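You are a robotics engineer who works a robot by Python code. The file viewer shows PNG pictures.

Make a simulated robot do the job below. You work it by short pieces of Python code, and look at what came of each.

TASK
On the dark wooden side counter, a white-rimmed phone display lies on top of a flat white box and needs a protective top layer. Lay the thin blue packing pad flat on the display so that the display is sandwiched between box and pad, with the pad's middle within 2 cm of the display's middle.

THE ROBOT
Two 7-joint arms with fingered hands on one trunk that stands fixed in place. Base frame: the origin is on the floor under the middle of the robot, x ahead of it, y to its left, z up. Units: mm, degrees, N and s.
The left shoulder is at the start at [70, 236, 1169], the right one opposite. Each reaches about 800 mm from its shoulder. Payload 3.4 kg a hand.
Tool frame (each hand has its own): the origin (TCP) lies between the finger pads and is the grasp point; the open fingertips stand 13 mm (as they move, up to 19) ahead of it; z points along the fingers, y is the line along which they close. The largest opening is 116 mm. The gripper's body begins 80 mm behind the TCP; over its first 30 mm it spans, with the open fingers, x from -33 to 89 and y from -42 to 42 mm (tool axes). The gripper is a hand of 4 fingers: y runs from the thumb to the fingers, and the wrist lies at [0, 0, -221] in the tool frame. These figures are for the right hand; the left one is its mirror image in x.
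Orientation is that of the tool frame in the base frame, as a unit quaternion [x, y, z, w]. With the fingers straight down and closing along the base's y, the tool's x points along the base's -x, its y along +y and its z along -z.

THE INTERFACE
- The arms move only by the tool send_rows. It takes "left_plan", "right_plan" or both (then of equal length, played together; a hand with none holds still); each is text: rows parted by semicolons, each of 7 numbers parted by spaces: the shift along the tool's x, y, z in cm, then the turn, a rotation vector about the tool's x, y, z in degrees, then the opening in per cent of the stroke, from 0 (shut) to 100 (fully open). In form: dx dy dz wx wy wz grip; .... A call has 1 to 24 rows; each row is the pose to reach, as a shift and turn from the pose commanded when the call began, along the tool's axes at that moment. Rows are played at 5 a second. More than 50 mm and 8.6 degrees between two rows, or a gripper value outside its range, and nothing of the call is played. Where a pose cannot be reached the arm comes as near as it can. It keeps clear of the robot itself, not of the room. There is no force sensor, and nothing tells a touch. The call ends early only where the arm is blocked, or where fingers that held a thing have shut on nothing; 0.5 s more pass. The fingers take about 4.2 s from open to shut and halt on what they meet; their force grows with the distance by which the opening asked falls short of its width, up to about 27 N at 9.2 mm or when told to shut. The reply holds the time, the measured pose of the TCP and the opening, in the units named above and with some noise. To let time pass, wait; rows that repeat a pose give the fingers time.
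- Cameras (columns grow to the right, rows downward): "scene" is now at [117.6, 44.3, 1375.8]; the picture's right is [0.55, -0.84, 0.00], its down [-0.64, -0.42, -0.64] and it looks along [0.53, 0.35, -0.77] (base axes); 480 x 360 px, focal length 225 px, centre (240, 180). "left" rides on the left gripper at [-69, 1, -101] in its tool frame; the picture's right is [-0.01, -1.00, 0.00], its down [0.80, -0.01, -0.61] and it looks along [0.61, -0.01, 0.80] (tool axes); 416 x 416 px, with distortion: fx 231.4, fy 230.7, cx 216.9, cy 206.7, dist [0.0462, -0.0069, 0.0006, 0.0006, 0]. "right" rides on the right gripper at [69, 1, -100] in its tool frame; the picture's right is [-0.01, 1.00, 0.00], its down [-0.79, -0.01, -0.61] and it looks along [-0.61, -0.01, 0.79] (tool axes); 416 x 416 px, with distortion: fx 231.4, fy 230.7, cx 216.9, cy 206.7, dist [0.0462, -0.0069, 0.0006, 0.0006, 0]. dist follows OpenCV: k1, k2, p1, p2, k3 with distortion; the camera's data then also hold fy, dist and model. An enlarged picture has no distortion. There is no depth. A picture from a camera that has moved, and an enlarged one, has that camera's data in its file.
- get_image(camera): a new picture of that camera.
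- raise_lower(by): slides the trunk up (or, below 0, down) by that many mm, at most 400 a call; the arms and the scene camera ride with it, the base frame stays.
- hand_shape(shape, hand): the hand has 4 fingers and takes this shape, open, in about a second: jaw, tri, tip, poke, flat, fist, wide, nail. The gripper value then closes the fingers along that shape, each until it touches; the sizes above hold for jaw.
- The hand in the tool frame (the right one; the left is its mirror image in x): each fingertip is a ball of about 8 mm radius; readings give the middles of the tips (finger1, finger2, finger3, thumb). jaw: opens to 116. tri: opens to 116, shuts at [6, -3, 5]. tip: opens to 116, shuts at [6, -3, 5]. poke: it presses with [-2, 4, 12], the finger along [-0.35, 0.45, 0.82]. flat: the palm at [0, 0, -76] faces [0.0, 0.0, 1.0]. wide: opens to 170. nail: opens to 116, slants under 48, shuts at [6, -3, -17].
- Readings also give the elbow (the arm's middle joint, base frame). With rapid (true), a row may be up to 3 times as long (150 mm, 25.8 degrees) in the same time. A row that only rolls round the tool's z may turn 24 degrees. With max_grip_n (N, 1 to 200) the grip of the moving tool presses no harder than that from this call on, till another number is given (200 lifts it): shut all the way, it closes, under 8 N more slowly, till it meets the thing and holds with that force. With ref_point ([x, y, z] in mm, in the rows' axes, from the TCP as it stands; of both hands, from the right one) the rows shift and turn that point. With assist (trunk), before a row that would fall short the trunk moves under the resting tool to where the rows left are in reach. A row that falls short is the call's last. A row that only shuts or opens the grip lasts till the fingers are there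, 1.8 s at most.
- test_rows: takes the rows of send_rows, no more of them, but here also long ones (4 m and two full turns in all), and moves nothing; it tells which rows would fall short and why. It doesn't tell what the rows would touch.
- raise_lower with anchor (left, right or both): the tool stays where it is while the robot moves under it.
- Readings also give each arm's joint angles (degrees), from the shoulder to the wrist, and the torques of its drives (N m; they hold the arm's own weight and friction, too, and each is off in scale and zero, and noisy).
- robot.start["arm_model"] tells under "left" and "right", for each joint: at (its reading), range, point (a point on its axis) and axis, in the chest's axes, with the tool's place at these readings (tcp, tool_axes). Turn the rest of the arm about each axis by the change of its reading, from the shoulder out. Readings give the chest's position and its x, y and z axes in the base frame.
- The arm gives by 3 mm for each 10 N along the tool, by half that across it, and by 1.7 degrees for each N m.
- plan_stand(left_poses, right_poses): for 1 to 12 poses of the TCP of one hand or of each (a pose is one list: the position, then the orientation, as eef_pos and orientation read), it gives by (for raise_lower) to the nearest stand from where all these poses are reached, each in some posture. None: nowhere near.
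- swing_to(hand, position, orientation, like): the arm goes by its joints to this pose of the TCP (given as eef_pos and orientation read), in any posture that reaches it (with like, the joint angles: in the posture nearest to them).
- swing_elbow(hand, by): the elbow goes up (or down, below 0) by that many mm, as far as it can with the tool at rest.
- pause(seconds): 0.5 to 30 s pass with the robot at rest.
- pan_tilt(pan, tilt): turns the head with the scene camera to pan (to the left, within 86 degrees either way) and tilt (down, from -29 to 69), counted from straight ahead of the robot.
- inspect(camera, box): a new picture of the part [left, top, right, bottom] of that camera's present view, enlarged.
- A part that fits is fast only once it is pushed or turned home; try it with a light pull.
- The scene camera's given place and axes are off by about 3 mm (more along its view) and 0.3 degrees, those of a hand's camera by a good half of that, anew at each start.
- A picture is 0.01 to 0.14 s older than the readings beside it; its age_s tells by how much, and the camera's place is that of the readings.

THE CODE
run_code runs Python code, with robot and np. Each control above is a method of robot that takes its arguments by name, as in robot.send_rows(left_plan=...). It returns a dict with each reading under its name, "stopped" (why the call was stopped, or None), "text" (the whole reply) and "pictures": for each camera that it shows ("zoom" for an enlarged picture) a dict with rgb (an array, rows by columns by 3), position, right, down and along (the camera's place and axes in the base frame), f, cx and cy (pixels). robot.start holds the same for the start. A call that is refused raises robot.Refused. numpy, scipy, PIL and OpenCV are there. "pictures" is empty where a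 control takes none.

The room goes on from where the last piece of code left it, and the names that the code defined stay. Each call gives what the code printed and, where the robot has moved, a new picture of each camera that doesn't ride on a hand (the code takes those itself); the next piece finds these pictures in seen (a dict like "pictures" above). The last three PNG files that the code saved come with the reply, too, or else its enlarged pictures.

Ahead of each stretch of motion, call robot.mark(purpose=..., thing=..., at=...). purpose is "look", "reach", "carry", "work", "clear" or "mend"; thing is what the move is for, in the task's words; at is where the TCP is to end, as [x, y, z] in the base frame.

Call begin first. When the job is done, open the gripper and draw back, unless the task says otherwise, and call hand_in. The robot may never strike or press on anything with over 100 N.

Request:
begin()

```text
The code runs in /workdir/runs/start0.
time_s: 0.0
left_eef_pos: [324.6, 471.8, 1037.9]
left_orientation: [0.0, 1.0, -0.001, -0.001]
left_opening: 115.9
left_shape: jaw
left_fingertips: [[-18.8, 66.0, 4.6], [19.2, 66.3, 4.5], [19.3, -65.7, 5.5], [-19.0, -66.0, 5.8]]
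left_joint angles: [-43.4, 75.7, 67.7, 115.8, 90.5, -115.4, 103.8]
left_joint torques: [3.06, 5.25, 3.68, 0.1, -0.13, 0.08, 0.03]
left_elbow: [49.8, 510.5, 1130.9]
right_eef_pos: [502.0, 11.9, 966.2]
right_orientation: [0.001, 1.0, -0.001, -0.001]
right_opening: 115.8
right_shape: jaw
right_fingertips: [[18.9, 66.1, 4.8], [-19.2, 66.5, 5.5], [-19.6, -65.6, 4.3], [18.8, -65.4, 4.5]]
right_joint angles: [76.4, 5.8, -67.2, 73.8, 70.3, -106.0, -27.4]
right_joint torques: [12.82, -1.21, 5.13, 2.54, 0.05, -0.14, -0.17]
right_elbow: [340.0, -235.9, 1116.2]
trunk travel left (down, up): [-675.0, 265.0]
chest position: [3.2, 1.2, 1168.7]
chest axes: [[1.0, -0.0002, -0.0023], [0.0002, 1.0, -0.0017], [0.0023, 0.0017, 1.0]]
head pan, tilt: [33.1, 50.2]
at 0 s; pictures: scene
```

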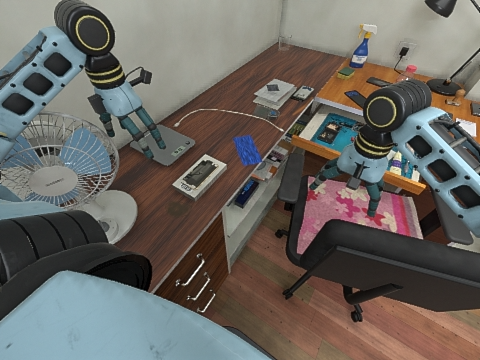

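```python
print(robot.start.keys())
print({k:v for k,v in robot.start.items() if k not in ('pictures','text')})
for k,p in robot.start['pictures'].items():
    print(k,{a:b for a,b in p.items() if a!='rgb'})
from PIL import Image
r=robot.inspect(camera='scene',box=[160,110,290,210])
z1=r['pictures']['zoom']
print({a:b for a,b in z1.items() if a!='rgb'}, z1['rgb'].shape)
Image.fromarray(z1['rgb']).save('z1.png')
r=robot.get_image(camera='left'); l0=r['pictures']['left']
Image.fromarray(l0['rgb']).resize((832,832),Image.LANCZOS).save('l0.png')
r=robot.get_image(camera='right'); r0=r['pictures']['right']
Image.fromarray(r0['rgb']).resize((832,832),Image.LANCZOS).save('r0.png')
print({a:b for a,b in l0.items() if a!='rgb'})
print({a:b for a,b in r0.items() if a!='rgb'})
```

```text
dict_keys(['stopped', 'text', 'time_s', 'left_eef_pos', 'left_orientation', 'left_opening', 'left_shape', 'left_fingertips', 'left_joint angles', 'left_joint torques', 'left_elbow', 'right_eef_pos', 'right_orientation', 'right_opening', 'right_shape', 'right_fingertips', 'right_joint angles', 'right_joint torques', 'right_elbow', 'trunk travel left (down, up)', 'chest position', 'chest axes', 'head pan, tilt', 'pictures', 'arm_model'])
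{'stopped': None, 'time_s': 0.0, 'left_eef_pos': [324.6, 471.8, 1037.9], 'left_orientation': [0.0, 1.0, -0.001, -0.001], 'left_opening': 115.9, 'left_shape': 'jaw', 'left_fingertips': [[-18.8, 66.0, 4.6], [19.2, 66.3, 4.5], [19.3, -65.7, 5.5], [-19.0, -66.0, 5.8]], 'left_joint angles': [-43.4, 75.7, 67.7, 115.8, 90.5, -115.4, 103.8], 'left_joint torques': [3.06, 5.25, 3.68, 0.1, -0.13, 0.08, 0.03], 'left_elbow': [49.8, 510.5, 1130.9], 'right_eef_pos': [502.0, 11.9, 966.2], 'right_orientation': [0.001, 1.0, -0.001, -0.001], 'right_opening': 115.8, 'right_shape': 'jaw', 'right_fingertips': [[18.9, 66.1, 4.8], [-19.2, 66.5, 5.5], [-19.6, -65.6, 4.3], [18.8, -65.4, 4.5]], 'right_joint angles': [76.4, 5.8, -67.2, 73.8, 70.3, -106.0, -27.4], 'right_joint torques': [12.82, -1.21, 5.13, 2.54, 0.05, -0.14, -0.17], 'right_elbow': [340.0, -235.9, 1116.2], 'trunk travel left (down, up)': [-675.0, 265.0], 'chest position': [3.2, 1.2, 1168.7], 'chest axes': [[1.0, -0.0002, -0.0023], [0.0002, 1.0, -0.0017], [0.0023, 0.0017, 1.0]], 'head pan, tilt': [33.1, 50.2], 'arm_model': {'left': {'at': [-43.37, 75.71, 67.68, 115.79, 90.49, -115.41, 103.76], 'range': [[-66.0, 170.0], [-23.0, 147.0], [-147.0, 147.0], [2.0, 144.0], [-164.0, 164.0], [-115.0, 115.0], [-172.0, 172.0]], 'point': [[67.3, 167.2, 0.5], [67.3, 234.1, 0.7], [53.4, 313.6, -14.0], [46.6, 505.7, -36.8], [138.4, 512.5, 5.5], [319.1, 467.8, 94.5], [319.3, 467.9, 39.5]], 'axis': [[0.0, -1.0, -0.0017], [0.7285, 0.0012, -0.685], [0.1691, -0.9694, 0.1781], [0.4219, -0.0921, -0.902], [-0.8756, 0.2167, -0.4317], [-0.2388, -0.9711, -0.0031], [-0.0036, -0.0023, 1.0]], 'slides': [False, False, False, False, False, False, False], 'tcp': [319.9, 468.3, -126.9], 'tool_axes': [[-1.0, 0.0011, -0.0036], [0.0011, 1.0, 0.0023], [0.0036, 0.0023, -1.0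]]}, 'right': {'at': [76.44, 5.79, -67.18, 73.84, 70.33, -106.01, -27.42], 'range': [[-66.0, 170.0], [-23.0, 147.0], [-147.0, 147.0], [2.0, 144.0], [-164.0, 164.0], [-115.0, 115.0], [-172.0, 172.0]], 'point': [[67.3, -171.2, -0.1], [67.3, -238.1, -0.2], [146.7, -246.4, -19.1], [337.2, -239.3, -53.1], [405.4, -166.6, -35.3], [496.7, 9.3, 22.2], [496.9, 9.4, -32.8]], 'axis': [[0.0, -1.0, -0.0017], [-0.2322, 0.0017, -0.9727], [0.9677, -0.1005, -0.2312], [0.1759, -0.3874, 0.905], [0.4427, 0.8522, 0.2788], [0.8872, -0.4614, 0.0019], [0.003, 0.0018, -1.0]], 'slides': [False, False, False, False, False, False, False], 'tcp': [497.4, 9.6, -199.2], 'tool_axes': [[-1.0, 0.0011, -0.003], [0.0011, 1.0, 0.0018], [0.003, 0.0018, -1.0]]}}}
scene {'position': array([ 117.6,   44.3, 1375.8]), 'right': array([ 5.459e-01, -8.378e-01,  2.000e-04]), 'down': array([-0.6449, -0.4204, -0.6383]), 'along': array([ 0.5348,  0.3483, -0.7698]), 'f': 224.8, 'cx': 240.0, 'cy': 180.0, 'age_s': 0.111}
right {'position': array([ 433. ,   13.2, 1067.2]), 'right': array([ 0.0107,  0.9999, -0.0018]), 'down': array([ 0.7967, -0.0074,  0.6044]), 'along': array([ 0.6044, -0.0079, -0.7967]), 'f': 231.4, 'cx': 216.9, 'cy': 206.7, 'fy': 230.7, 'dist': array([ 0.0462, -0.0069,  0.0006,  0.0006,  0.    ]), 'model': 'radial', 'age_s': 0.129}
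left {'position': array([ 393.8,  471.4, 1138.3]), 'right': array([ 1.01e-02, -1.00e+00, -1.00e-04]), 'down': array([-0.7946, -0.0081,  0.607 ]), 'along': array([-0.607 , -0.0059, -0.7946]), 'f': 231.4, 'cx': 216.9, 'cy': 206.7, 'fy': 230.7, 'dist': array([ 0.0462, -0.0069,  0.0006,  0.0006,  0.    ]), 'model': 'radial', 'age_s': 0.139}
{'position': array([ 117.6,   44.3, 1375.8]), 'right': array([ 5.459e-01, -8.378e-01,  2.000e-04]), 'down': array([-0.6449, -0.4204, -0.6383]), 'along': array([ 0.5348,  0.3483, -0.7698]), 'f': 809.2, 'cx': 294.0, 'cy': 252.0, 'age_s': 0.111} (360, 480, 3)
{'position': array([ 393.8,  471.4, 1138.3]), 'right': array([ 1.01e-02, -1.00e+00, -1.00e-04]), 'down': array([-0.7946, -0.0081,  0.607 ]), 'along': array([-0.607 , -0.0059, -0.7946]), 'f': 231.4, 'cx': 216.9, 'cy': 206.7, 'fy': 230.7, 'dist': array([ 0.0462, -0.0069,  0.0006,  0.0006,  0.    ]), 'model': 'radial', 'age_s': 0.139}
{'position': array([ 433. ,   13.2, 1067.2]), 'right': array([ 0.0107,  0.9999, -0.0018]), 'down': array([ 0.7967, -0.0074,  0.6044]), 'along': array([ 0.6044, -0.0079, -0.7967]), 'f': 231.4, 'cx': 216.9, 'cy': 206.7, 'fy': 230.7, 'dist': array([ 0.0462, -0.0069,  0.0006,  0.0006,  0.    ]), 'model': 'radial', 'age_s': 0.129}
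at 0 s; pictures: z1.png, l0.png, r0.png
```

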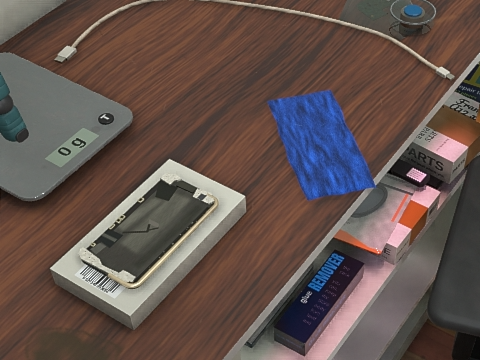

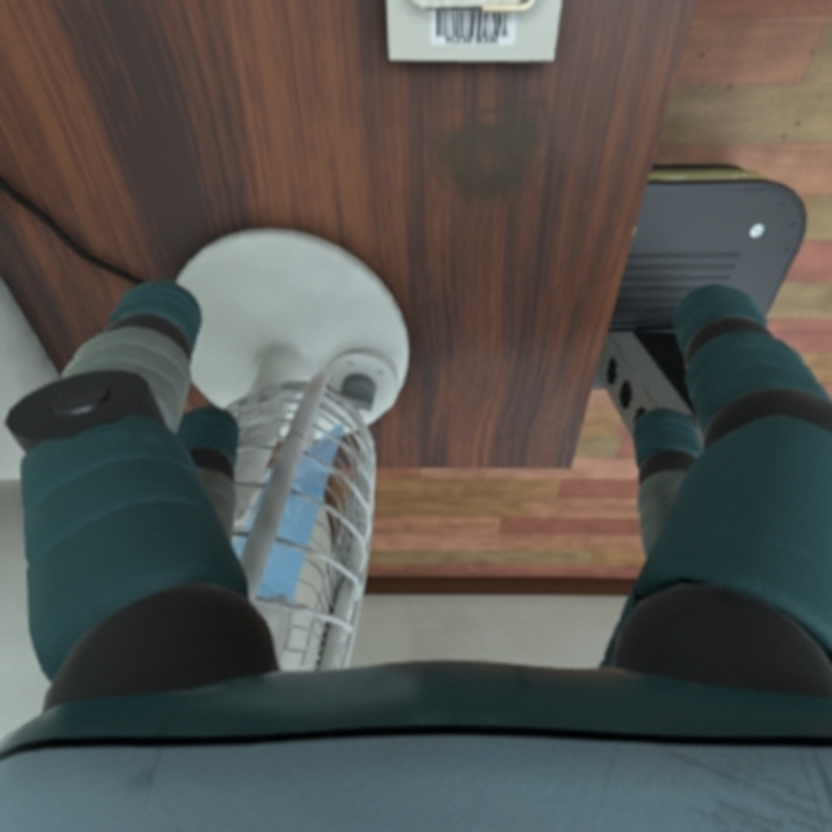

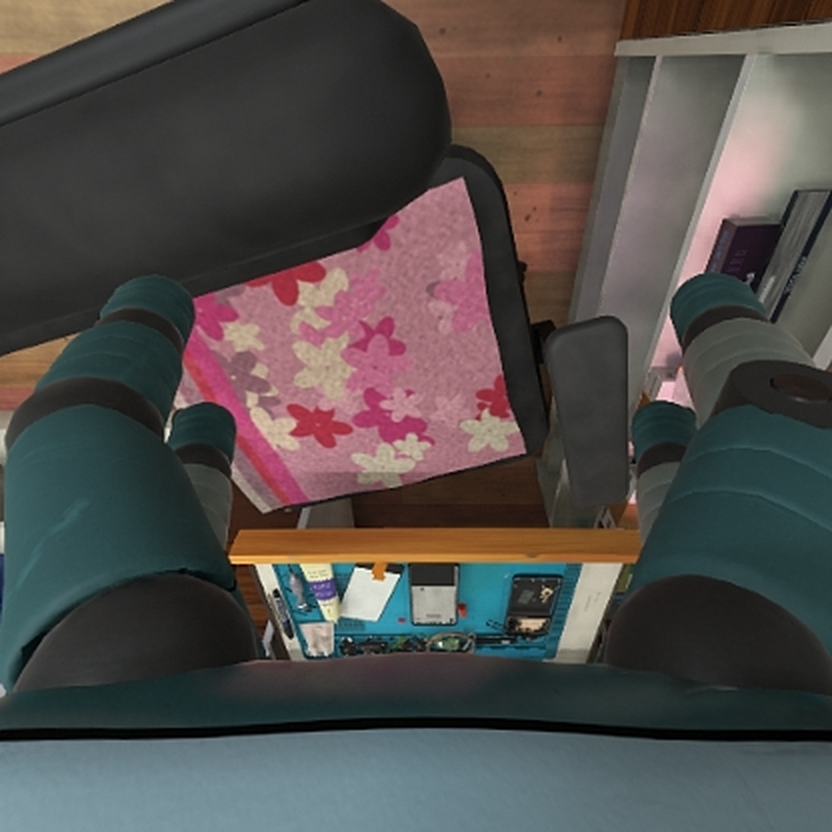

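```python
def zoom(cam,box,name,scale=2):
    r=robot.inspect(camera=cam,box=box); z=r['pictures']['zoom']
    im=Image.fromarray(z['rgb']); im.resize((im.width*scale,im.height*scale),Image.LANCZOS).save(name)
    print(name,z['f'],z['cx'],z['cy'],z['rgb'].shape)
    return z
zp=zoom('scene',[218,127,278,172],'zp.png')
zb=zoom('scene',[165,150,235,202],'zb.png')
zl=zoom('left',[180,0,360,180],'zl.png')
```

```text
zp.png 1798.2 176.0 424.0 (360, 480, 3)
zb.png 1541.4 514.3 207.4 (360, 480, 3)
zl.png 542.6 86.2 474.9 (416, 416, 3)
at 0 s; pictures: zp.png, zb.png, zl.png
```

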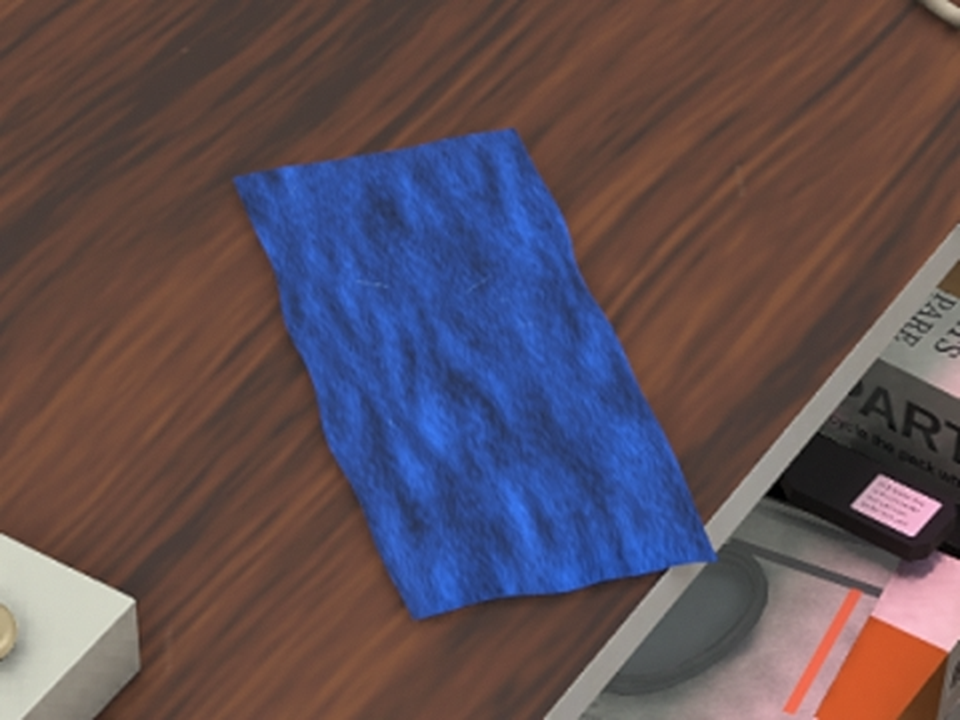

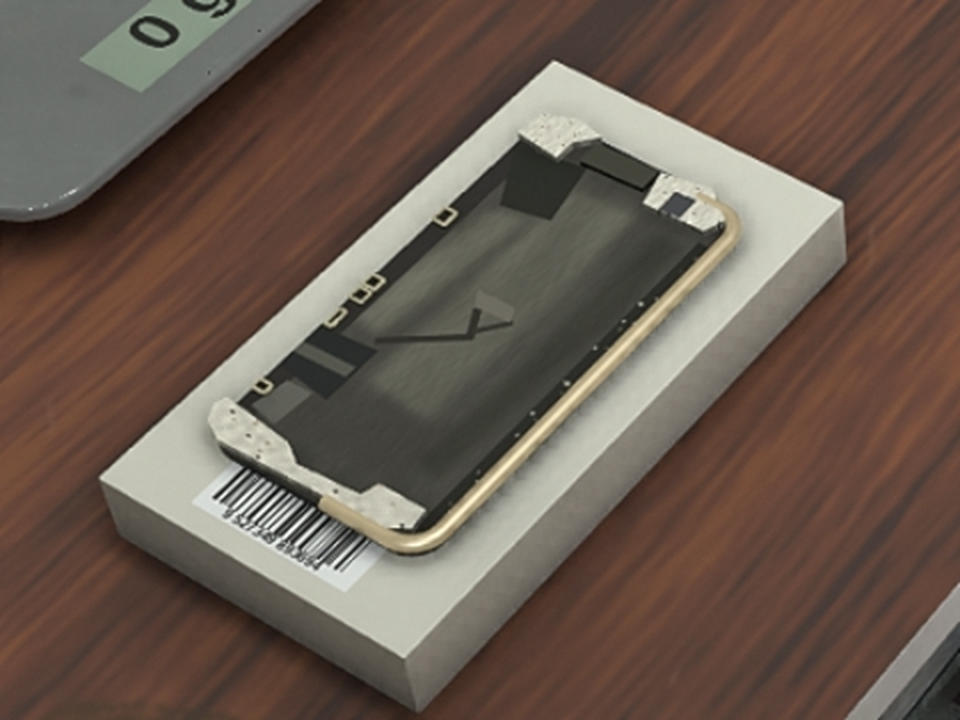

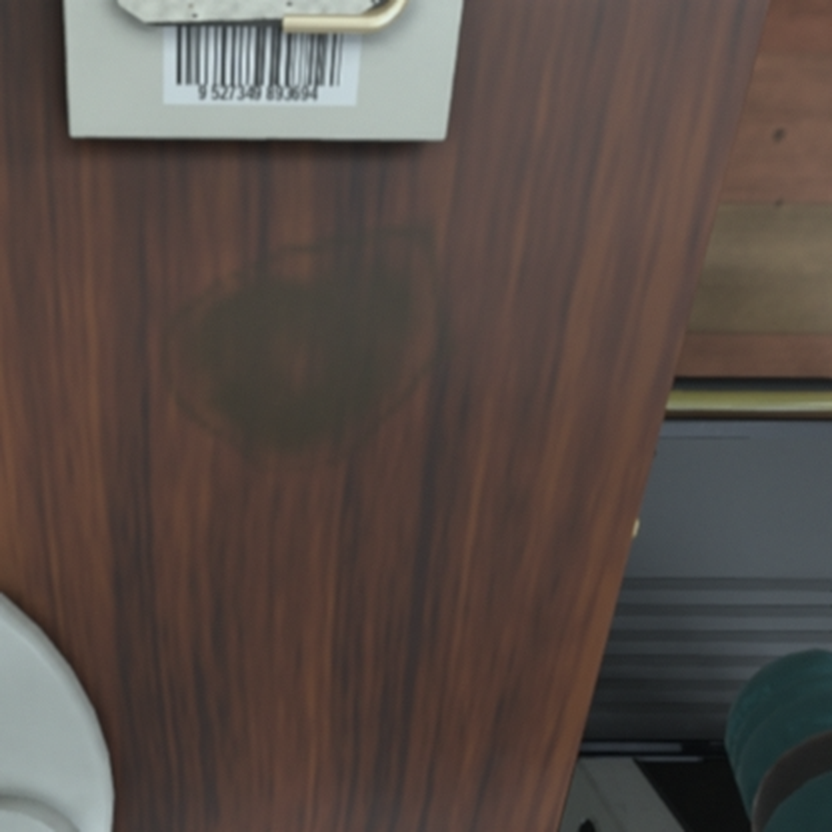

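```python
import cv2
def ray(p,u,v):
    if 'dist' in p:
        K=np.array([[p['f'],0,p['cx']],[0,p['fy'],p['cy']],[0,0,1]])
        x,y=cv2.undistortPoints(np.array([[[u,v]]],float),K,np.array(p['dist']))[0,0]
    else:
        x=(u-p['cx'])/p['f']; y=(v-p['cy'])/p.get('fy',p['f'])
    d=np.array(p['along'])+x*np.array(p['right'])+y*np.array(p['down'])
    return np.array(p['position'],float),d/np.linalg.norm(d)
def onz(p,u,v,z):
    o,d=ray(p,u,v); return o+d*(z-o[2])/d[2]
def tri(rs):
    A=np.zeros((3,3));b=np.zeros(3)
    for o,d in rs:
        M=np.eye(3)-np.outer(d,d);A+=M;b+=M@o
    X=np.linalg.solve(A,b)
    return X,[np.linalg.norm(np.cross(X-o,d)) for o,d in rs]
def proj(p,X):
    v=np.array(X,float)-p['position']; z=v@p['along']; x=v@p['right']/z; y=v@p['down']/z
    if 'dist' in p:
        k1,k2,p1,p2,k3=p['dist']; r2=x*x+y*y; s=1+k1*r2+k2*r2*r2
        x,y=x*s+2*p1*x*y+p2*(r2+2*x*x), y*s+p1*(r2+2*y*y)+2*p2*x*y
    return np.array([p['cx']+p['f']*x,p['cy']+p.get('fy',p['f'])*y])
np.set_printoptions(precision=1,suppress=True)
print(zl.keys())
print(tri([ray(zb,50,239),ray(zl,35,68.5)]))
print(tri([ray(zb,202.5,328.5),ray(zl,222.5,69.5)]))
for z in (750,760,770,780,790):
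    print(z,[onz(zb,u/2,v/2,z) for u,v in [(100,478),(405,657),(843,203),(555,61)]])
    print('   bottom',[onz(zb,u/2,v/2,z) for u,v in [(118,533),(417,712),(846,259)]])
    print('   edge sc',[onz(zp,u/2,v/2,z) for u,v in [(546,718),(958,226)]], 'edge l',[onz(zl,u/2,v/2,z) for u,v in [(770,0),(560,830)]])
```

```text
dict_keys(['position', 'right', 'down', 'along', 'f', 'cx', 'cy', 'age_s', 'rgb'])
(array([390.7, 498.4, 775.8]), [np.float64(0.7308664554565), np.float64(0.7308664554563995)])
(array([390.7, 398.6, 776.5]), [np.float64(0.035146348846815424), np.float64(0.0351463488468157)])
750 [array([403.1, 517.5, 750. ]), array([402.8, 414.2, 750. ]), array([588.5, 412.9, 750. ]), array([589.2, 516.2, 750. ])]
   bottom [array([392.4, 501. , 750. ]), array([391.8, 401.1, 750. ]), array([571.6, 400. , 750. ])]
   edge sc [array([610. , 311.1, 750. ]), array([818.3, 309.9, 750. ])] edge l [array([421.3, 310.5, 750. ]), array([161.4, 308.2, 750. ])]
760 [array([398.5, 510. , 760. ]), array([398.2, 408.3, 760. ]), array([581., 407., 760.]), array([581.7, 508.6, 760. ])]
   bottom [array([388. , 493.7, 760. ]), array([387.5, 395.4, 760. ]), array([564.3, 394.3, 760. ])]
   edge sc [array([602.1, 306.8, 760. ]), array([807.1, 305.6, 760. ])] edge l [array([420.6, 314.6, 760. ]), array([167.4, 312.4, 760. ])]
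770 [array([393.9, 502.4, 770. ]), array([393.7, 402.4, 770. ]), array([573.4, 401.1, 770. ]), array([574.1, 501.1, 770. ])]
   bottom [array([383.6, 486.4, 770. ]), array([383.1, 389.7, 770. ]), array([557.1, 388.6, 770. ])]
   edge sc [array([594.3, 302.5, 770. ]), array([795.9, 301.4, 770. ])] edge l [array([419.9, 318.8, 770. ]), array([173.4, 316.6, 770. ])]
780 [array([389.4, 494.8, 780. ]), array([389.1, 396.5, 780. ]), array([565.9, 395.3, 780. ]), array([566.6, 493.6, 780. ])]
   bottom [array([379.2, 479.1, 780. ]), array([378.7, 384. , 780. ]), array([549.8, 382.9, 780. ])]
   edge sc [array([586.4, 298.3, 780. ]), array([784.7, 297.2, 780. ])] edge l [array([419.2, 322.9, 780. ]), array([179.4, 320.8, 780. ])]
790 [array([384.8, 487.3, 790. ]), array([384.6, 390.6, 790. ]), array([558.4, 389.4, 790. ]), array([559.1, 486. , 790. ])]
   bottom [array([374.8, 471.8, 790. ]), array([374.3, 378.3, 790. ]), array([542.6, 377.2, 790. ])]
   edge sc [array([578.5, 294. , 790. ]), array([773.5, 292.9, 790. ])] edge l [array([418.5, 327.1, 790. ]), array([185.4, 325. , 790. ])]
at 0 s; pictures: none, as the robot has not moved
```

```python
pc=[onz(zp,u/2,v/2,754) for u,v in [(234,179),(514,128),(718,560),(416,619)]]
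print(pc,np.mean(pc,0)); print([np.linalg.norm(pc[i]-pc[(i+1)%4]) for i in range(4)])
dc=[onz(zb,u/2,v/2,783) for u,v in [(198,422),(425,555),(750,212),(540,105)]]
print(dc,np.mean(dc,0)); print([np.linalg.norm(dc[i]-dc[(i+1)%4]) for i in range(4)])
s=robot.get_image(camera='scene')['pictures']['scene']
Image.fromarray(s['rgb']).resize((1440,1080),Image.LANCZOS).save('s.png')
zc=zoom('scene',[238,152,274,179],'zc.png')
zd=zoom('scene',[200,60,360,180],'zd.png')
```

```text
[array([725.8, 477.9, 754. ]), array([784.4, 426.6, 754. ]), array([673.1, 301. , 754. ]), array([617. , 351.4, 754. ])] [700.1 389.2 754. ]
[np.float64(77.87587364819147), np.float64(167.85469174609054), np.float64(75.43115773664375), np.float64(166.84982427162277)]
[array([414.4, 484.7, 783. ]), array([413.4, 410.3, 783. ]), array([547.6, 412.2, 783. ]), array([548.6, 483.9, 783. ])] [481.  447.8 783. ]
[np.float64(74.4167884962912), np.float64(134.1972776967852), np.float64(71.7485777421654), np.float64(134.19752607040587)]
zc.png 2997.1 26.7 373.3 (360, 480, 3)
zd.png 674.3 120.0 360.0 (360, 480, 3)
at 0 s; pictures: s.png, zc.png, zd.png
```

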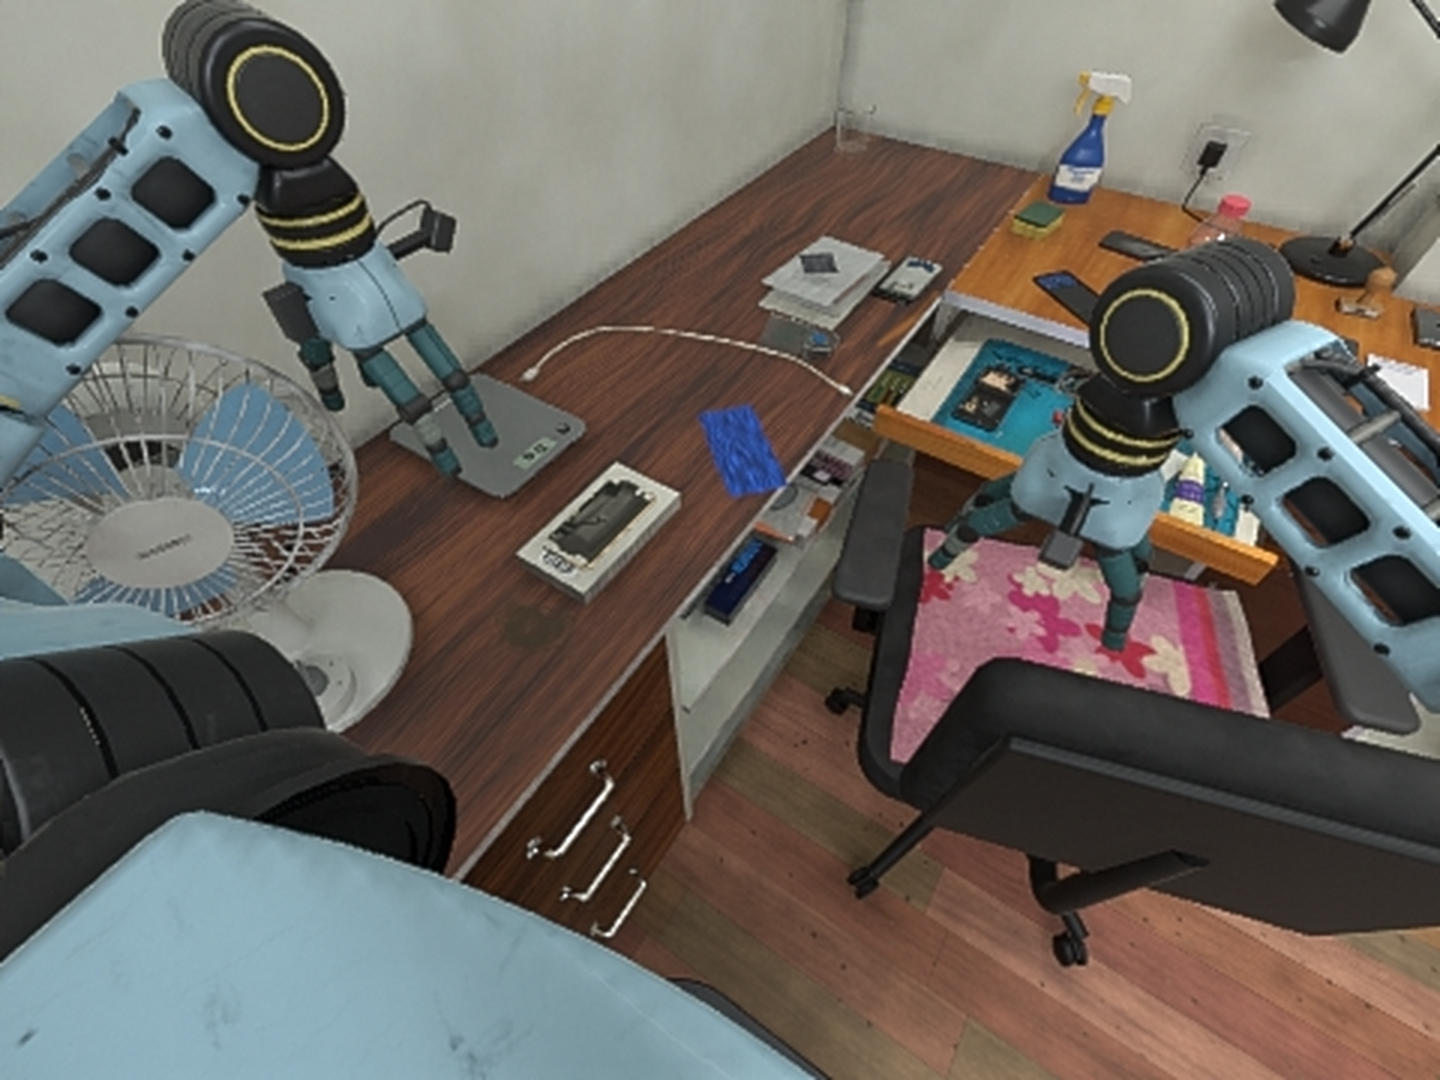

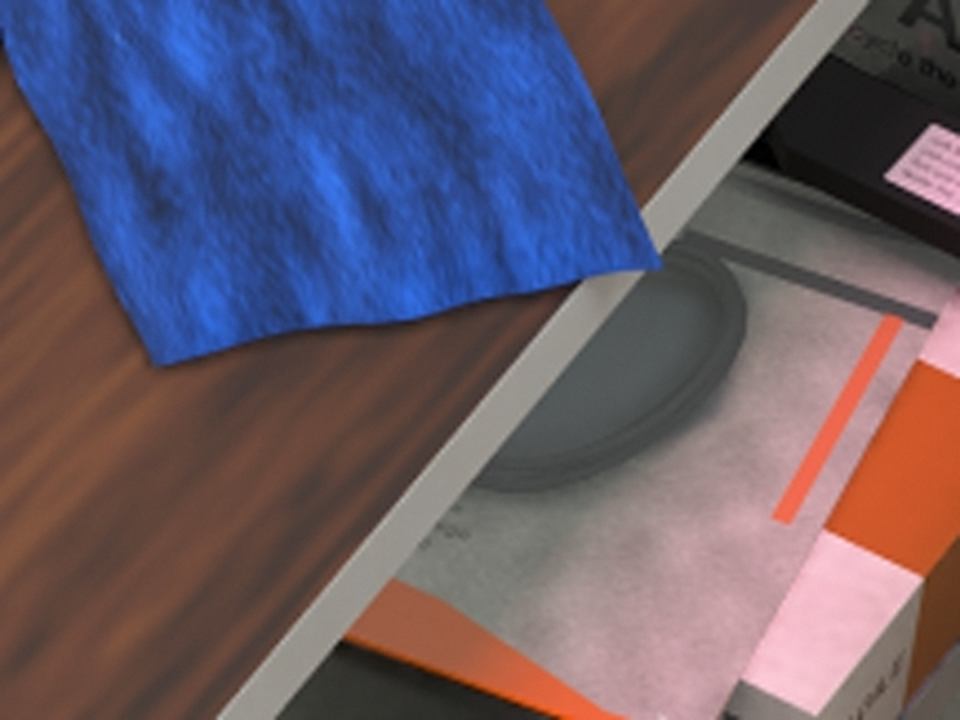

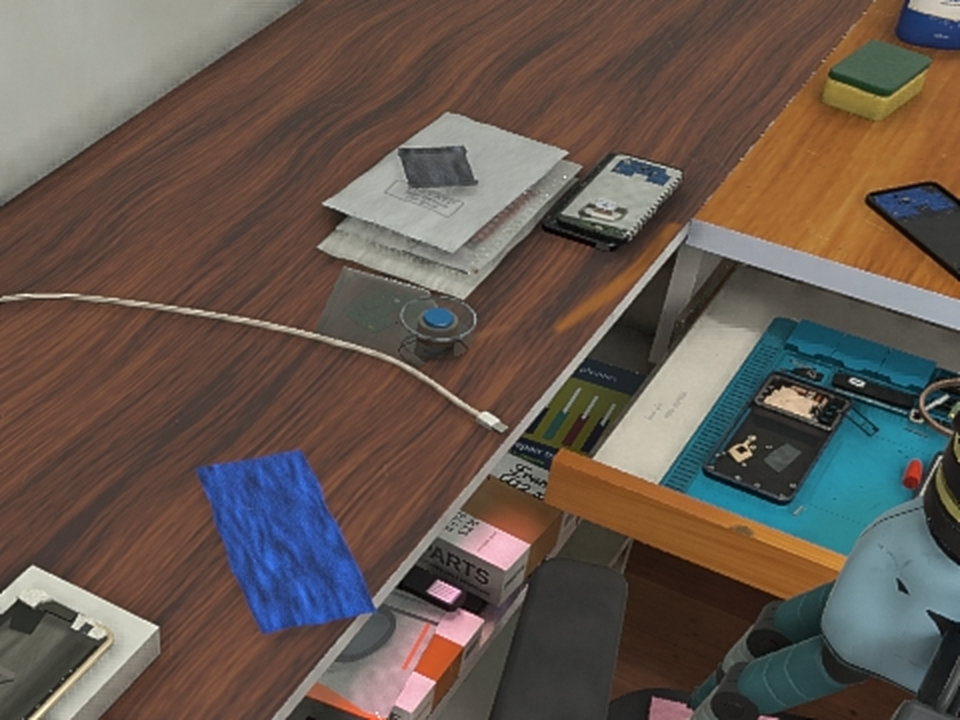

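```python
from scipy.spatial.transform import Rotation as Rot, Slerp
print('fan base',onz(l0,147,168,760),onz(l0,147,114,755),onz(l0,204,172,755),onz(s,137.5,208,755))
print('knob',tri([ray(l0,179,194),ray(s,104,227)]))
# chair back corner, armrest
print('arm rest',tri([ray(r0,274,164),ray(s,295,203)]),tri([ray(r0,312,160),ray(s,279,198)]))
print('back',tri([ray(r0,213,30),ray(s,332,225)]),tri([ray(r0,205,20),ray(s,335,235)]),tri([ray(r0,222,70),ray(s,332,221)]))
def Rtool(az,tilt,yaw=0):
    # fingers down, leaning forward by tilt toward azimuth az; yaw = turn of closing axis
    R0=np.array([[-1,0,0],[0,1,0],[0,0,-1.]]).T
    Rz=lambda a:Rot.from_euler('z',a,degrees=True).as_matrix()
    T=Rz(az)@Rot.from_euler('y',-tilt,degrees=True).as_matrix()@Rz(-az)
    return T@Rz(yaw)@R0
for P in ([700,389,765],[660,343,765]):
  for az,tilt,yaw in [(0,0,49),(49,10,49),(49,20,49),(49,30,49),(49,40,49),(49,50,49),(10,10,49),(10,20,49),(0,0,-41),(-41,20,-41),(-41,35,-41),(10,20,10),(10,35,10)]:
    q=Rot.from_matrix(Rtool(az,tilt,yaw)).as_quat()
    try:
        r=robot.plan_stand(left_poses=[P+list(map(float,q))]); print(P,az,tilt,yaw,r['text'][:150].replace('\n',' '))
    except Exception as e: print(P,az,tilt,yaw,e)
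zf=zoom('scene',[0,100,180,250],'zf.png')
zf2=zoom('left',[70,150,250,340],'zf2.png')
```

```text
fan base [192.3 596.4 760. ] [285.1 581.1 755. ] [182.6 493.5 755. ] [267.8 539.8 755. ]
knob (array([161.9, 536. , 797.6]), [np.float64(0.6078687698732407), np.float64(0.6078687698733262)])
arm rest (array([662.1, 133.4, 618.3]), [np.float64(2.390270369615009), np.float64(2.3902703696150476)]) (array([641.1, 198.8, 636.2]), [np.float64(2.8547254099828896), np.float64(2.854725409982861)])
back (array([433.5,   7.9, 925.5]), [np.float64(3.1266883890299897), np.float64(3.126688389029991)]) (array([428.7,  -2.4, 902.9]), [np.float64(8.829528503047326), np.float64(8.829528503047309)]) (array([450.6,  11.4, 916.2]), [np.float64(4.162099531093879), np.float64(4.1620995310938795)])
[700, 389, 765] 0 0 49 by: None
[700, 389, 765] 49 10 49 by: None
[700, 389, 765] 49 20 49 by: None
[700, 389, 765] 49 30 49 by: None
[700, 389, 765] 49 40 49 by: -200.0
[700, 389, 765] 49 50 49 by: -200.0
[700, 389, 765] 10 10 49 by: None
[700, 389, 765] 10 20 49 by: None
[700, 389, 765] 0 0 -41 by: None
[700, 389, 765] -41 20 -41 by: None
[700, 389, 765] -41 35 -41 by: None
[700, 389, 765] 10 20 10 by: None
[700, 389, 765] 10 35 10 by: -200.0
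[660, 343, 765] 0 0 49 by: None
[660, 343, 765] 49 10 49 by: None
[660, 343, 765] 49 20 49 by: -200.0
[660, 343, 765] 49 30 49 by: -200.0
[660, 343, 765] 49 40 49 by: -200.0
[660, 343, 765] 49 50 49 by: -200.0
[660, 343, 765] 10 10 49 by: None
[660, 343, 765] 10 20 49 by: -200.0
[660, 343, 765] 0 0 -41 by: None
[660, 343, 765] -41 20 -41 by: None
[660, 343, 765] -41 35 -41 by: -200.0
[660, 343, 765] 10 20 10 by: -200.0
[660, 343, 765] 10 35 10 by: -200.0
zf.png 539.5 576.0 192.0 (360, 480, 3)
zf2.png 511.4 331.0 125.1 (416, 416, 3)
at 0 s; pictures: scene, zf.png, zf2.png
```

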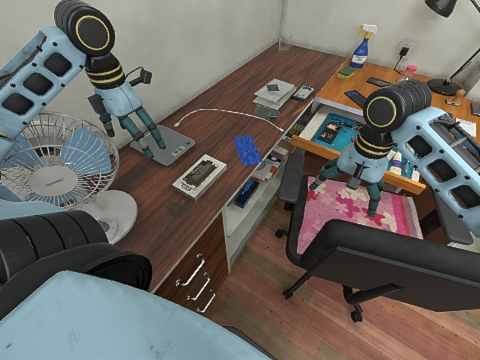

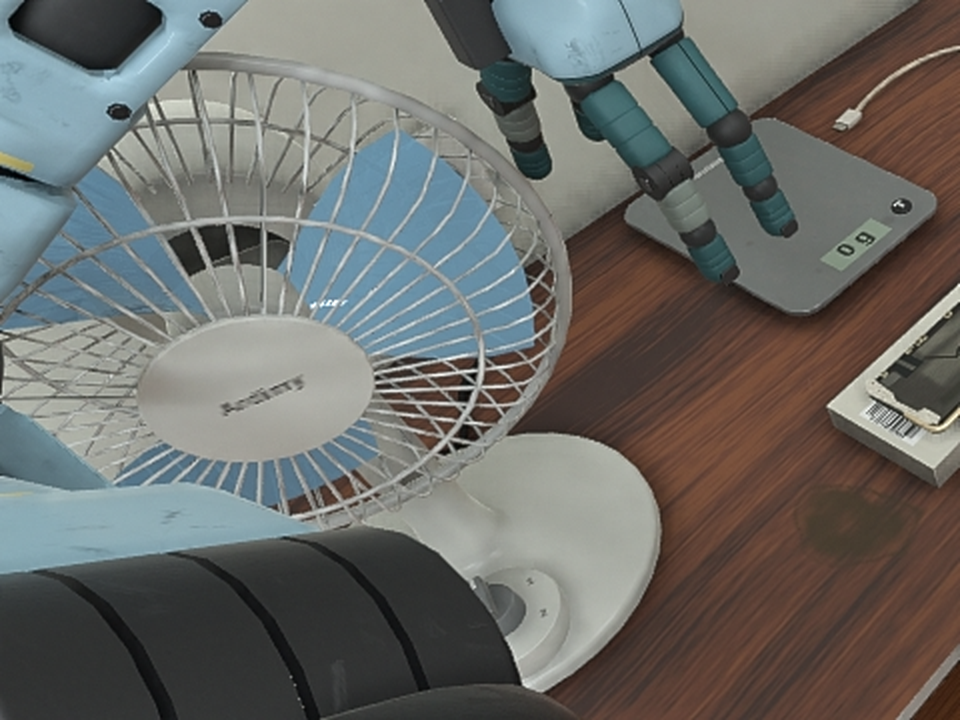

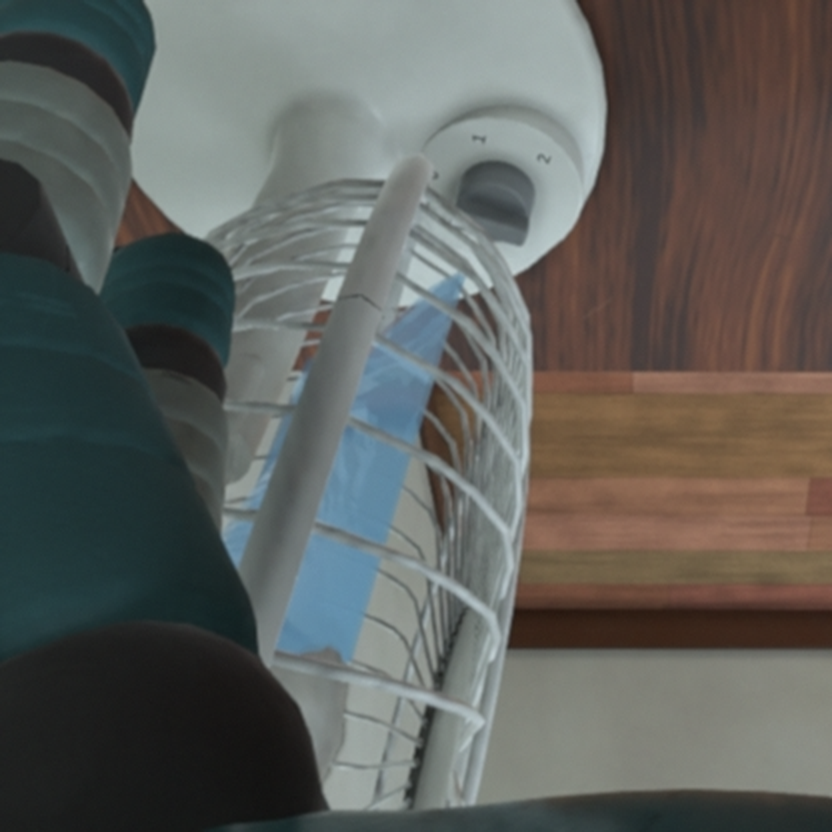

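```python
from scipy.optimize import least_squares
rim_s=[(200,60),(300,70),(400,103),(480,150),(540,210),(564,280),(545,360),(490,440),(420,490)]
rim_l=[(415,170),(362,300),(310,450),(268,600)]
rays=[ray(zf,u/2,v/2) for u,v in rim_s]+[ray(zf2,u/2,v/2) for u,v in rim_l]
def circ(x,n=720):
    c=x[:3];az,el,r=x[3:]
    nrm=np.array([np.cos(el)*np.cos(az),np.cos(el)*np.sin(az),np.sin(el)])
    a=np.cross(nrm,[0,0,1]);a/=np.linalg.norm(a);b=np.cross(nrm,a)
    t=np.linspace(0,2*np.pi,n)[:,None]
    return c+r*(np.cos(t)*a+np.sin(t)*b)
def res(x):
    P=circ(x,4000); return [np.min(np.linalg.norm(np.cross(P-o,d),axis=1)) for o,d in rays]
f=least_squares(res,[160,570,1030,-1.9,0.1,140],x_scale=[10,10,10,.1,.1,10],diff_step=1e-3)
print(f.x,np.degrees(f.x[3:5]),np.array(f.fun)); fanx=f.x
print('hub',tri([ray(zf,257/2,388/2),ray(zf2,440/2,745/2)]))
st=robot.start
state={'p':np.array(st['left_eef_pos']),'R':Rot.from_quat(st['left_orientation']).as_matrix()}
def rows(poses,p0=None,R0=None):
    p0=state['p'] if p0 is None else p0; R0=state['R'] if R0 is None else R0
    out=[]
    for p,R,g in poses:
        d=R0.T@(np.array(p,float)-p0)/10; w=Rot.from_matrix(R0.T@R).as_rotvec(degrees=True)
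        out.append(' '.join('%.3f'%v for v in list(d)+list(w)+[g]))
    return '; '.join(out)
for P in ([700,389,765],[660,343,765]):
  for az,tilt,yaw in [(49,20,49),(49,30,49),(49,40,49),(49,50,49),(49,60,49),(10,25,10),(10,35,10),(10,45,10)]:
    r=robot.test_rows(left_plan=rows([(P,Rtool(az,tilt,yaw),50)])); print(P,az,tilt,yaw,r['text'][:400].replace('\n',' '))
```

```text
[ 165.8  557.9 1020.4   -1.9   -0.   131.8] [-108.2   -0.8] [0.2 0.5 0.7 1.  1.  1.2 1.4 0.2 0.2 0.3 0.  0.4 0.2]
hub (array([ 154.7,  522.2, 1019.3]), [np.float64(1.770557253659093), np.float64(1.7705572536591134)])
[700, 389, 765] 49 20 49 left hand would fall short: row 1 (row 1: joint 1, 2 at its end (1 is at the shoulder); short by 141.0 mm and 16.0 degrees; no clear posture reaches the last pose from here; with assist the robot looks for a place from which the rows are in reach) left fingertips at the last pose, as now bent (base frame): [[662.0, 446.0, 769.0], [639.0, 419.0, 756.0], [739.0, 333.0, 756.0], [762.0, 360.0, 769.0]]
[700, 389, 765] 49 30 49 left hand would fall short: row 1 (row 1: joint 1, 2 at its end (1 is at the shoulder); short by 131.0 mm and 15.0 degrees; the last pose is in reach with the trunk moved by -100.0 mm; with assist the robot looks for a place from which the rows are in reach) left fingertips at the last pose, as now bent (base frame): [[662.0, 446.0, 772.0], [640.0, 421.0, 753.0], [740.0, 334.0, 753.0], [762.0, 359
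[700, 389, 765] 49 40 49 left hand would fall short: row 1 (row 1: joint 1, 7 at its end (1 is at the shoulder); short by 140.0 mm and 19.0 degrees; the last pose is in reach with the trunk moved by -50.0 mm; with assist the robot looks for a place from which the rows are in reach) left fingertips at the last pose, as now bent (base frame): [[661.0, 445.0, 776.0], [642.0, 423.0, 751.0], [742.0, 336.0, 751.0], [761.0, 358.
[700, 389, 765] 49 50 49 left hand would fall short: row 1 (row 1: joint 1, 7 at its end (1 is at the shoulder); short by 177.0 mm and 26.0 degrees; another posture of the arm reaches the last pose; with assist the robot looks for a place from which the rows are in reach) left fingertips at the last pose, as now bent (base frame): [[660.0, 444.0, 779.0], [644.0, 425.0, 749.0], [744.0, 339.0, 749.0], [760.0, 357.0, 779.0]]
[700, 389, 765] 49 60 49 left hand would fall short: row 1 (row 1: joint 1, 7 at its end (1 is at the shoulder); short by 198.0 mm and 32.0 degrees; another posture of the arm reaches the last pose; with assist the robot looks for a place from which the rows are in reach) left fingertips at the last pose, as now bent (base frame): [[659.0, 442.0, 781.0], [646.0, 428.0, 748.0], [746.0, 341.0, 748.0], [758.0, 355.0, 781.0]]
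[700, 389, 765] 10 25 10 left hand would fall short: row 1 (row 1: joint 1, 2 at its end (1 is at the shoulder); short by 121.0 mm and 6.0 degrees; the last pose is in reach with the trunk moved by -50.0 mm; with assist the robot looks for a place from which the rows are in reach) left fingertips at the last pose, as now bent (base frame): [[707.0, 457.0, 771.0], [673.0, 451.0, 755.0], [696.0, 321.0, 755.0], [730.0, 327.0
[700, 389, 765] 10 35 10 left hand would fall short: row 1 (row 1: joint 1, 2 at its end (1 is at the shoulder); short by 107.0 mm and 8.0 degrees; another posture of the arm reaches the last pose; with assist the robot looks for a place from which the rows are in reach) left fingertips at the last pose, as now bent (base frame): [[706.0, 456.0, 774.0], [675.0, 451.0, 752.0], [698.0, 321.0, 752.0], [729.0, 326.0, 774.0]]
[700, 389, 765] 10 45 10 left hand would fall short: row 1 (row 1: joint 1, 2, 7 at its end (1 is at the shoulder); short by 101.0 mm and 10.0 degrees; another posture of the arm reaches the last pose; with assist the robot looks for a place from which the rows are in reach) left fingertips at the last pose, as now bent (base frame): [[705.0, 456.0, 777.0], [678.0, 452.0, 750.0], [701.0, 322.0, 750.0], [727.0, 326.0, 777.
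[660, 343, 765] 49 20 49 left hand would fall short: row 1 (row 1: joint 1, 2 at its end (1 is at the shoulder); short by 114.0 mm and 14.0 degrees; another posture of the arm reaches the last pose; with assist the robot looks for a place from which the rows are in reach) left fingertips at the last pose, as now bent (base frame): [[622.0, 400.0, 769.0], [599.0, 373.0, 756.0], [698.0, 287.0, 756.0], [722.0, 314.0, 769.0]]
[660, 343, 765] 49 30 49 left hand would fall short: row 1 (row 1: joint 1, 2, 7 at its end (1 is at the shoulder); short by 109.0 mm and 14.0 degrees; another posture of the arm reaches the last pose; with assist the robot looks for a place from which the rows are in reach) left fingertips at the last pose, as now bent (base frame): [[622.0, 400.0, 772.0], [600.0, 375.0, 753.0], [700.0, 288.0, 753.0], [721.0, 313.0, 772.
[660, 343, 765] 49 40 49 left hand would fall short: row 1 (row 1: joint 1, 7 at its end (1 is at the shoulder); short by 159.0 mm and 23.0 degrees; another posture of the arm reaches the last pose; with assist the robot looks for a place from which the rows are in reach) left fingertips at the last pose, as now bent (base frame): [[621.0, 399.0, 775.0], [602.0, 377.0, 751.0], [702.0, 290.0, 751.0], [721.0, 312.0, 775.0]]
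[660, 343, 765] 49 50 49 left hand would fall short: row 1 (row 1: joint 1, 7 at its end (1 is at the shoulder); short by 183.0 mm and 28.0 degrees; another posture of the arm reaches the last pose; with assist the robot looks for a place from which the rows are in reach) left fingertips at the last pose, as now bent (base frame): [[620.0, 398.0, 778.0], [604.0, 379.0, 749.0], [704.0, 293.0, 749.0], [720.0, 311.0, 778.0]]
[660, 343, 765] 49 60 49 left hand would fall short: row 1 (row 1: joint 1, 7 at its end (1 is at the shoulder); short by 200.0 mm and 33.0 degrees; another posture of the arm reaches the last pose; with assist the robot looks for a place from which the rows are in reach) left fingertips at the last pose, as now bent (base frame): [[619.0, 396.0, 781.0], [606.0, 382.0, 748.0], [706.0, 295.0, 748.0], [718.0, 309.0, 781.0]]
[660, 343, 765] 10 25 10 left hand would fall short: row 1 (row 1: joint 1, 2 at its end (1 is at the shoulder); short by 91.0 mm and 6.0 degrees; another posture of the arm reaches the last pose; with assist the robot looks for a place from which the rows are in reach) left fingertips at the last pose, as now bent (base frame): [[667.0, 411.0, 771.0], [633.0, 405.0, 755.0], [656.0, 275.0, 754.0], [690.0, 281.0, 770.0]]
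[660, 343, 765] 10 35 10 left hand would fall short: row 1 (row 1: joint 1, 2 at its end (1 is at the shoulder); short by 80.0 mm and 7.0 degrees; another posture of the arm reaches the last pose; with assist the robot looks for a place from which the rows are in reach) left fingertips at the last pose, as now bent (base frame): [[666.0, 410.0, 774.0], [635.0, 405.0, 752.0], [658.0, 275.0, 752.0], [689.0, 280.0, 774.0]]
[660, 343, 765] 10 45 10 left hand would fall short: row 1 (row 1: joint 1, 7 at its end (1 is at the shoulder); short by 102.0 mm and 10.0 degrees; another posture of the arm reaches the last pose; with assist the robot looks for a place from which the rows are in reach) left fingertips at the last pose, as now bent (base frame): [[665.0, 410.0, 777.0], [638.0, 406.0, 750.0], [661.0, 276.0, 750.0], [687.0, 280.0, 777.0]]
at 0 s; pictures: scene
```

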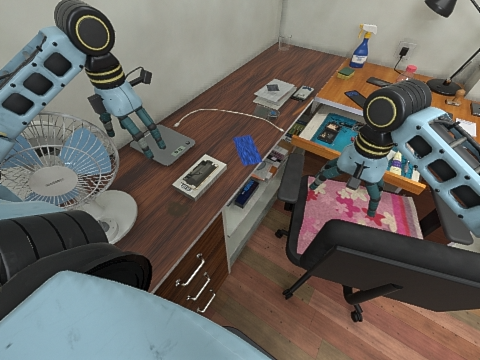

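```python
AM=st['arm_model']['left']
CP=np.array(st['chest position']);CA=np.array(st['chest axes']).T
def fk(q,dz=0):
    pts=[np.array(p,float) for p in AM['point']];ax=[np.array(a,float)/np.linalg.norm(a) for a in AM['axis']]
    R=np.eye(3);t=np.zeros(3);out=[]
    for i in range(7):
        out.append(R@pts[i]+t)
        Ri=Rot.from_rotvec(ax[i]*np.radians(q[i]-AM['at'][i])).as_matrix()
        t=t+R@(pts[i]-Ri@pts[i]);R=R@Ri
    p=R@np.array(AM['tcp'])+t;Rt=R@np.array(AM['tool_axes']).T
    W=lambda v:CP+CA@v+[0,0,dz]
    return W(p),CA@Rt,[W(v) for v in out]
q0=np.array(st['left_joint angles']);print(fk(q0))
lo,hi=np.array(AM['range']).T
def ik(p,R,qs,dz=0,j3=None):
    def f(q):
        a,b,_=fk(q,dz)
        r=list(a-p)+list(Rot.from_matrix(b@R.T).as_rotvec()*300)+list((q-qs)*0.003)
        if j3 is not None:r.append((q[2]-j3)*0.3)
        return r
    o=least_squares(f,np.clip(qs,lo+1.1,hi-1.1),bounds=(lo+1,hi-1))
    return o.x,np.linalg.norm(o.fun[:3])
# fan as an ellipsoidal shell
c=fanx[:3];n=np.array([np.cos(fanx[3]),np.sin(fanx[3]),0]);a=np.cross(n,[0,0,1]);b=np.array([0,0,1.])
FP=np.array([c+rr*135*(np.cos(t)*a+np.sin(t)*b)+n*42*(1-rr**3)**(1/2.) for rr in np.linspace(0,1,15) for t in np.linspace(0,6.283,60)])
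def segd(A,B,P=FP):
    d=B-A;t=np.clip((P-A)@d/(d@d),0,1);return np.min(np.linalg.norm(P-A-t[:,None]*d,axis=1))
def fanclear(q):
    p,R,P=fk(q);return min(segd(P[1],P[3]),segd(P[3],P[4]),segd(P[4],P[5]),segd(P[5],p))
print('start clear',fanclear(q0))
for P,ang in [([640,335,850],(49,25,49)),([660,343,765],(49,25,49)),([660,343,765],(49,15,49)),([700,389,765],(49,35,49)),([430,448,800],(0,25,0))]:
  for j3 in (0,20,40,60,80):
    q,e=ik(np.array(P),Rtool(*ang),np.array([60,20,j3,60,60,-60,100.]),j3=j3)
    print(P,ang,j3,q,round(e,1),'elbow',fk(q)[2][3],'clear',np.array([fanclear(q0+(q-q0)*t) for t in np.linspace(0,1,21)]).min().round())
print(proj(r0,[673,301,754]))
```

```text
(array([ 322.9,  469.2, 1040.2]), array([[-1.,  0.,  0.],
       [ 0.,  1.,  0.],
       [-0.,  0., -1.]]), [array([  70.5,  168.4, 1168.8]), array([  70.5,  235.3, 1168.8]), array([  56.6,  314.8, 1154. ]), array([  49.8,  506.8, 1130.9]), array([ 141.7,  513.7, 1173. ]), array([ 322.6,  469.1, 1261.6]), array([ 322.6,  469.1, 1206.6])])
start clear 41.3959020930654
[640, 335, 850] (49, 25, 49) 0 [ 43.7   3.8  -0.   62.9 -15.2 -89.1 134.7] 0.0 elbow [279.8 253.4 991.4] clear 1.0
[640, 335, 850] (49, 25, 49) 20 [ 45.9  -8.9  20.   62.9 -35.2 -84.1 124.1] 0.0 elbow [284.5 202.8 999.3] clear 1.0
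[640, 335, 850] (49, 25, 49) 40 [ 52.1 -19.2  40.   62.8 -53.  -76.5 116.2] 0.0 elbow [ 292.5  162.5 1023.9] clear 0.0
[640, 335, 850] (49, 25, 49) 60 [ 55.3 -22.   47.4  62.4 -59.  -73.5 114.2] 0.7 elbow [ 296.5  152.3 1036. ] clear 0.0
[640, 335, 850] (49, 25, 49) 80 [ 56.  -22.   48.5  61.8 -59.8 -73.1 114.1] 1.9 elbow [ 298.1  152.7 1038.4] clear 1.0
[660, 343, 765] (49, 25, 49) 0 [ 50.2   4.   -0.   35.5 -16.4 -68.9 140. ] 0.0 elbow [ 298.6  254.1 1016.4] clear 1.0
[660, 343, 765] (49, 25, 49) 20 [ 51.4  -2.7  20.   35.5 -34.3 -66.3 134.1] 0.0 elbow [ 301.2  232.3 1019.2] clear 2.0
[660, 343, 765] (49, 25, 49) 40 [ 54.7  -8.4  40.   35.5 -52.1 -62.2 129.2] 0.0 elbow [ 306.3  213.6 1029. ] clear 1.0
[660, 343, 765] (49, 25, 49) 60 [ 59.7 -12.5  60.   35.5 -69.8 -57.1 126. ] 0.0 elbow [ 313.   200.3 1044. ] clear 1.0
[660, 343, 765] (49, 25, 49) 80 [ 65.8 -14.6  80.   35.5 -87.7 -51.6 124.6] 0.0 elbow [ 320.3  193.4 1061.9] clear 1.0
[660, 343, 765] (49, 15, 49) 0 [ 64.9   6.4  -0.   11.4  -8.3 -65.  136.2] 5.3 elbow [ 328.7  265.5 1079.3] clear 0.0
[660, 343, 765] (49, 15, 49) 20 [ 65.2   4.3  20.   11.4 -27.5 -64.4 134.2] 5.3 elbow [ 328.7  265.5 1079.3] clear 1.0
[660, 343, 765] (49, 15, 49) 40 [ 66.3   2.5  40.   11.4 -46.8 -63.3 132.6] 5.3 elbow [ 328.7  265.5 1079.4] clear 2.0
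[660, 343, 765] (49, 15, 49) 60 [ 67.9   1.2  60.   11.4 -66.4 -61.7 131.4] 5.3 elbow [ 328.7  265.5 1079.4] clear 1.0
[660, 343, 765] (49, 15, 49) 80 [ 69.9   0.4  80.   11.4 -86.2 -59.9 130.9] 5.3 elbow [ 328.7  265.5 1079.4] clear 1.0
[700, 389, 765] (49, 35, 49) 0 [ 61.6   5.8  -0.   11.4 -27.6 -49.3 148.1] 10.0 elbow [ 323.5  262.7 1064.6] clear 1.0
[700, 389, 765] (49, 35, 49) 20 [ 62.    3.7  20.   11.4 -46.4 -48.2 146.1] 10.0 elbow [ 323.5  262.7 1064.6] clear 3.0
[700, 389, 765] (49, 35, 49) 40 [ 63.    1.9  40.   11.4 -65.5 -46.6 144.7] 10.0 elbow [ 323.5  262.7 1064.7] clear 1.0
[700, 389, 765] (49, 35, 49) 60 [ 64.6   0.6  60.   11.4 -85.  -44.8 144. ] 10.1 elbow [ 323.5  262.7 1064.7] clear 1.0
[700, 389, 765] (49, 35, 49) 80 [  66.6   -0.1   80.    11.4 -105.3  -42.9  144.3] 10.1 elbow [ 323.5  262.8 1064.7] clear 1.0
[430, 448, 800] (0, 25, 0) 0 [-32.3  69.2  13.5 109.6  58.8 -53.5 107.1] 0.7 elbow [  45.6  493.2 1077. ] clear 11.0
[430, 448, 800] (0, 25, 0) 20 [-17.8  40.4  20.  109.7  44.7 -75.   88.5] 0.0 elbow [ 34.6 420.  968.3] clear 1.0
[430, 448, 800] (0, 25, 0) 40 [  5.6   1.3  40.  109.7  13.4 -95.3  53.2] 0.0 elbow [118.9 259.9 899.3] clear 1.0
[430, 448, 800] (0, 25, 0) 60 [ 26.7 -16.5  60.  109.7  -9.7 -96.1  28.1] 0.0 elbow [204.2 181.3 934.7] clear 1.0
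[430, 448, 800] (0, 25, 0) 80 [ 40.5 -22.   73.3 109.6 -21.1 -92.7  15.6] 0.5 elbow [247.9 158.2 973.4] clear 1.0
[392.7 206.6]
at 0 s; pictures: none, as the robot has not moved
```

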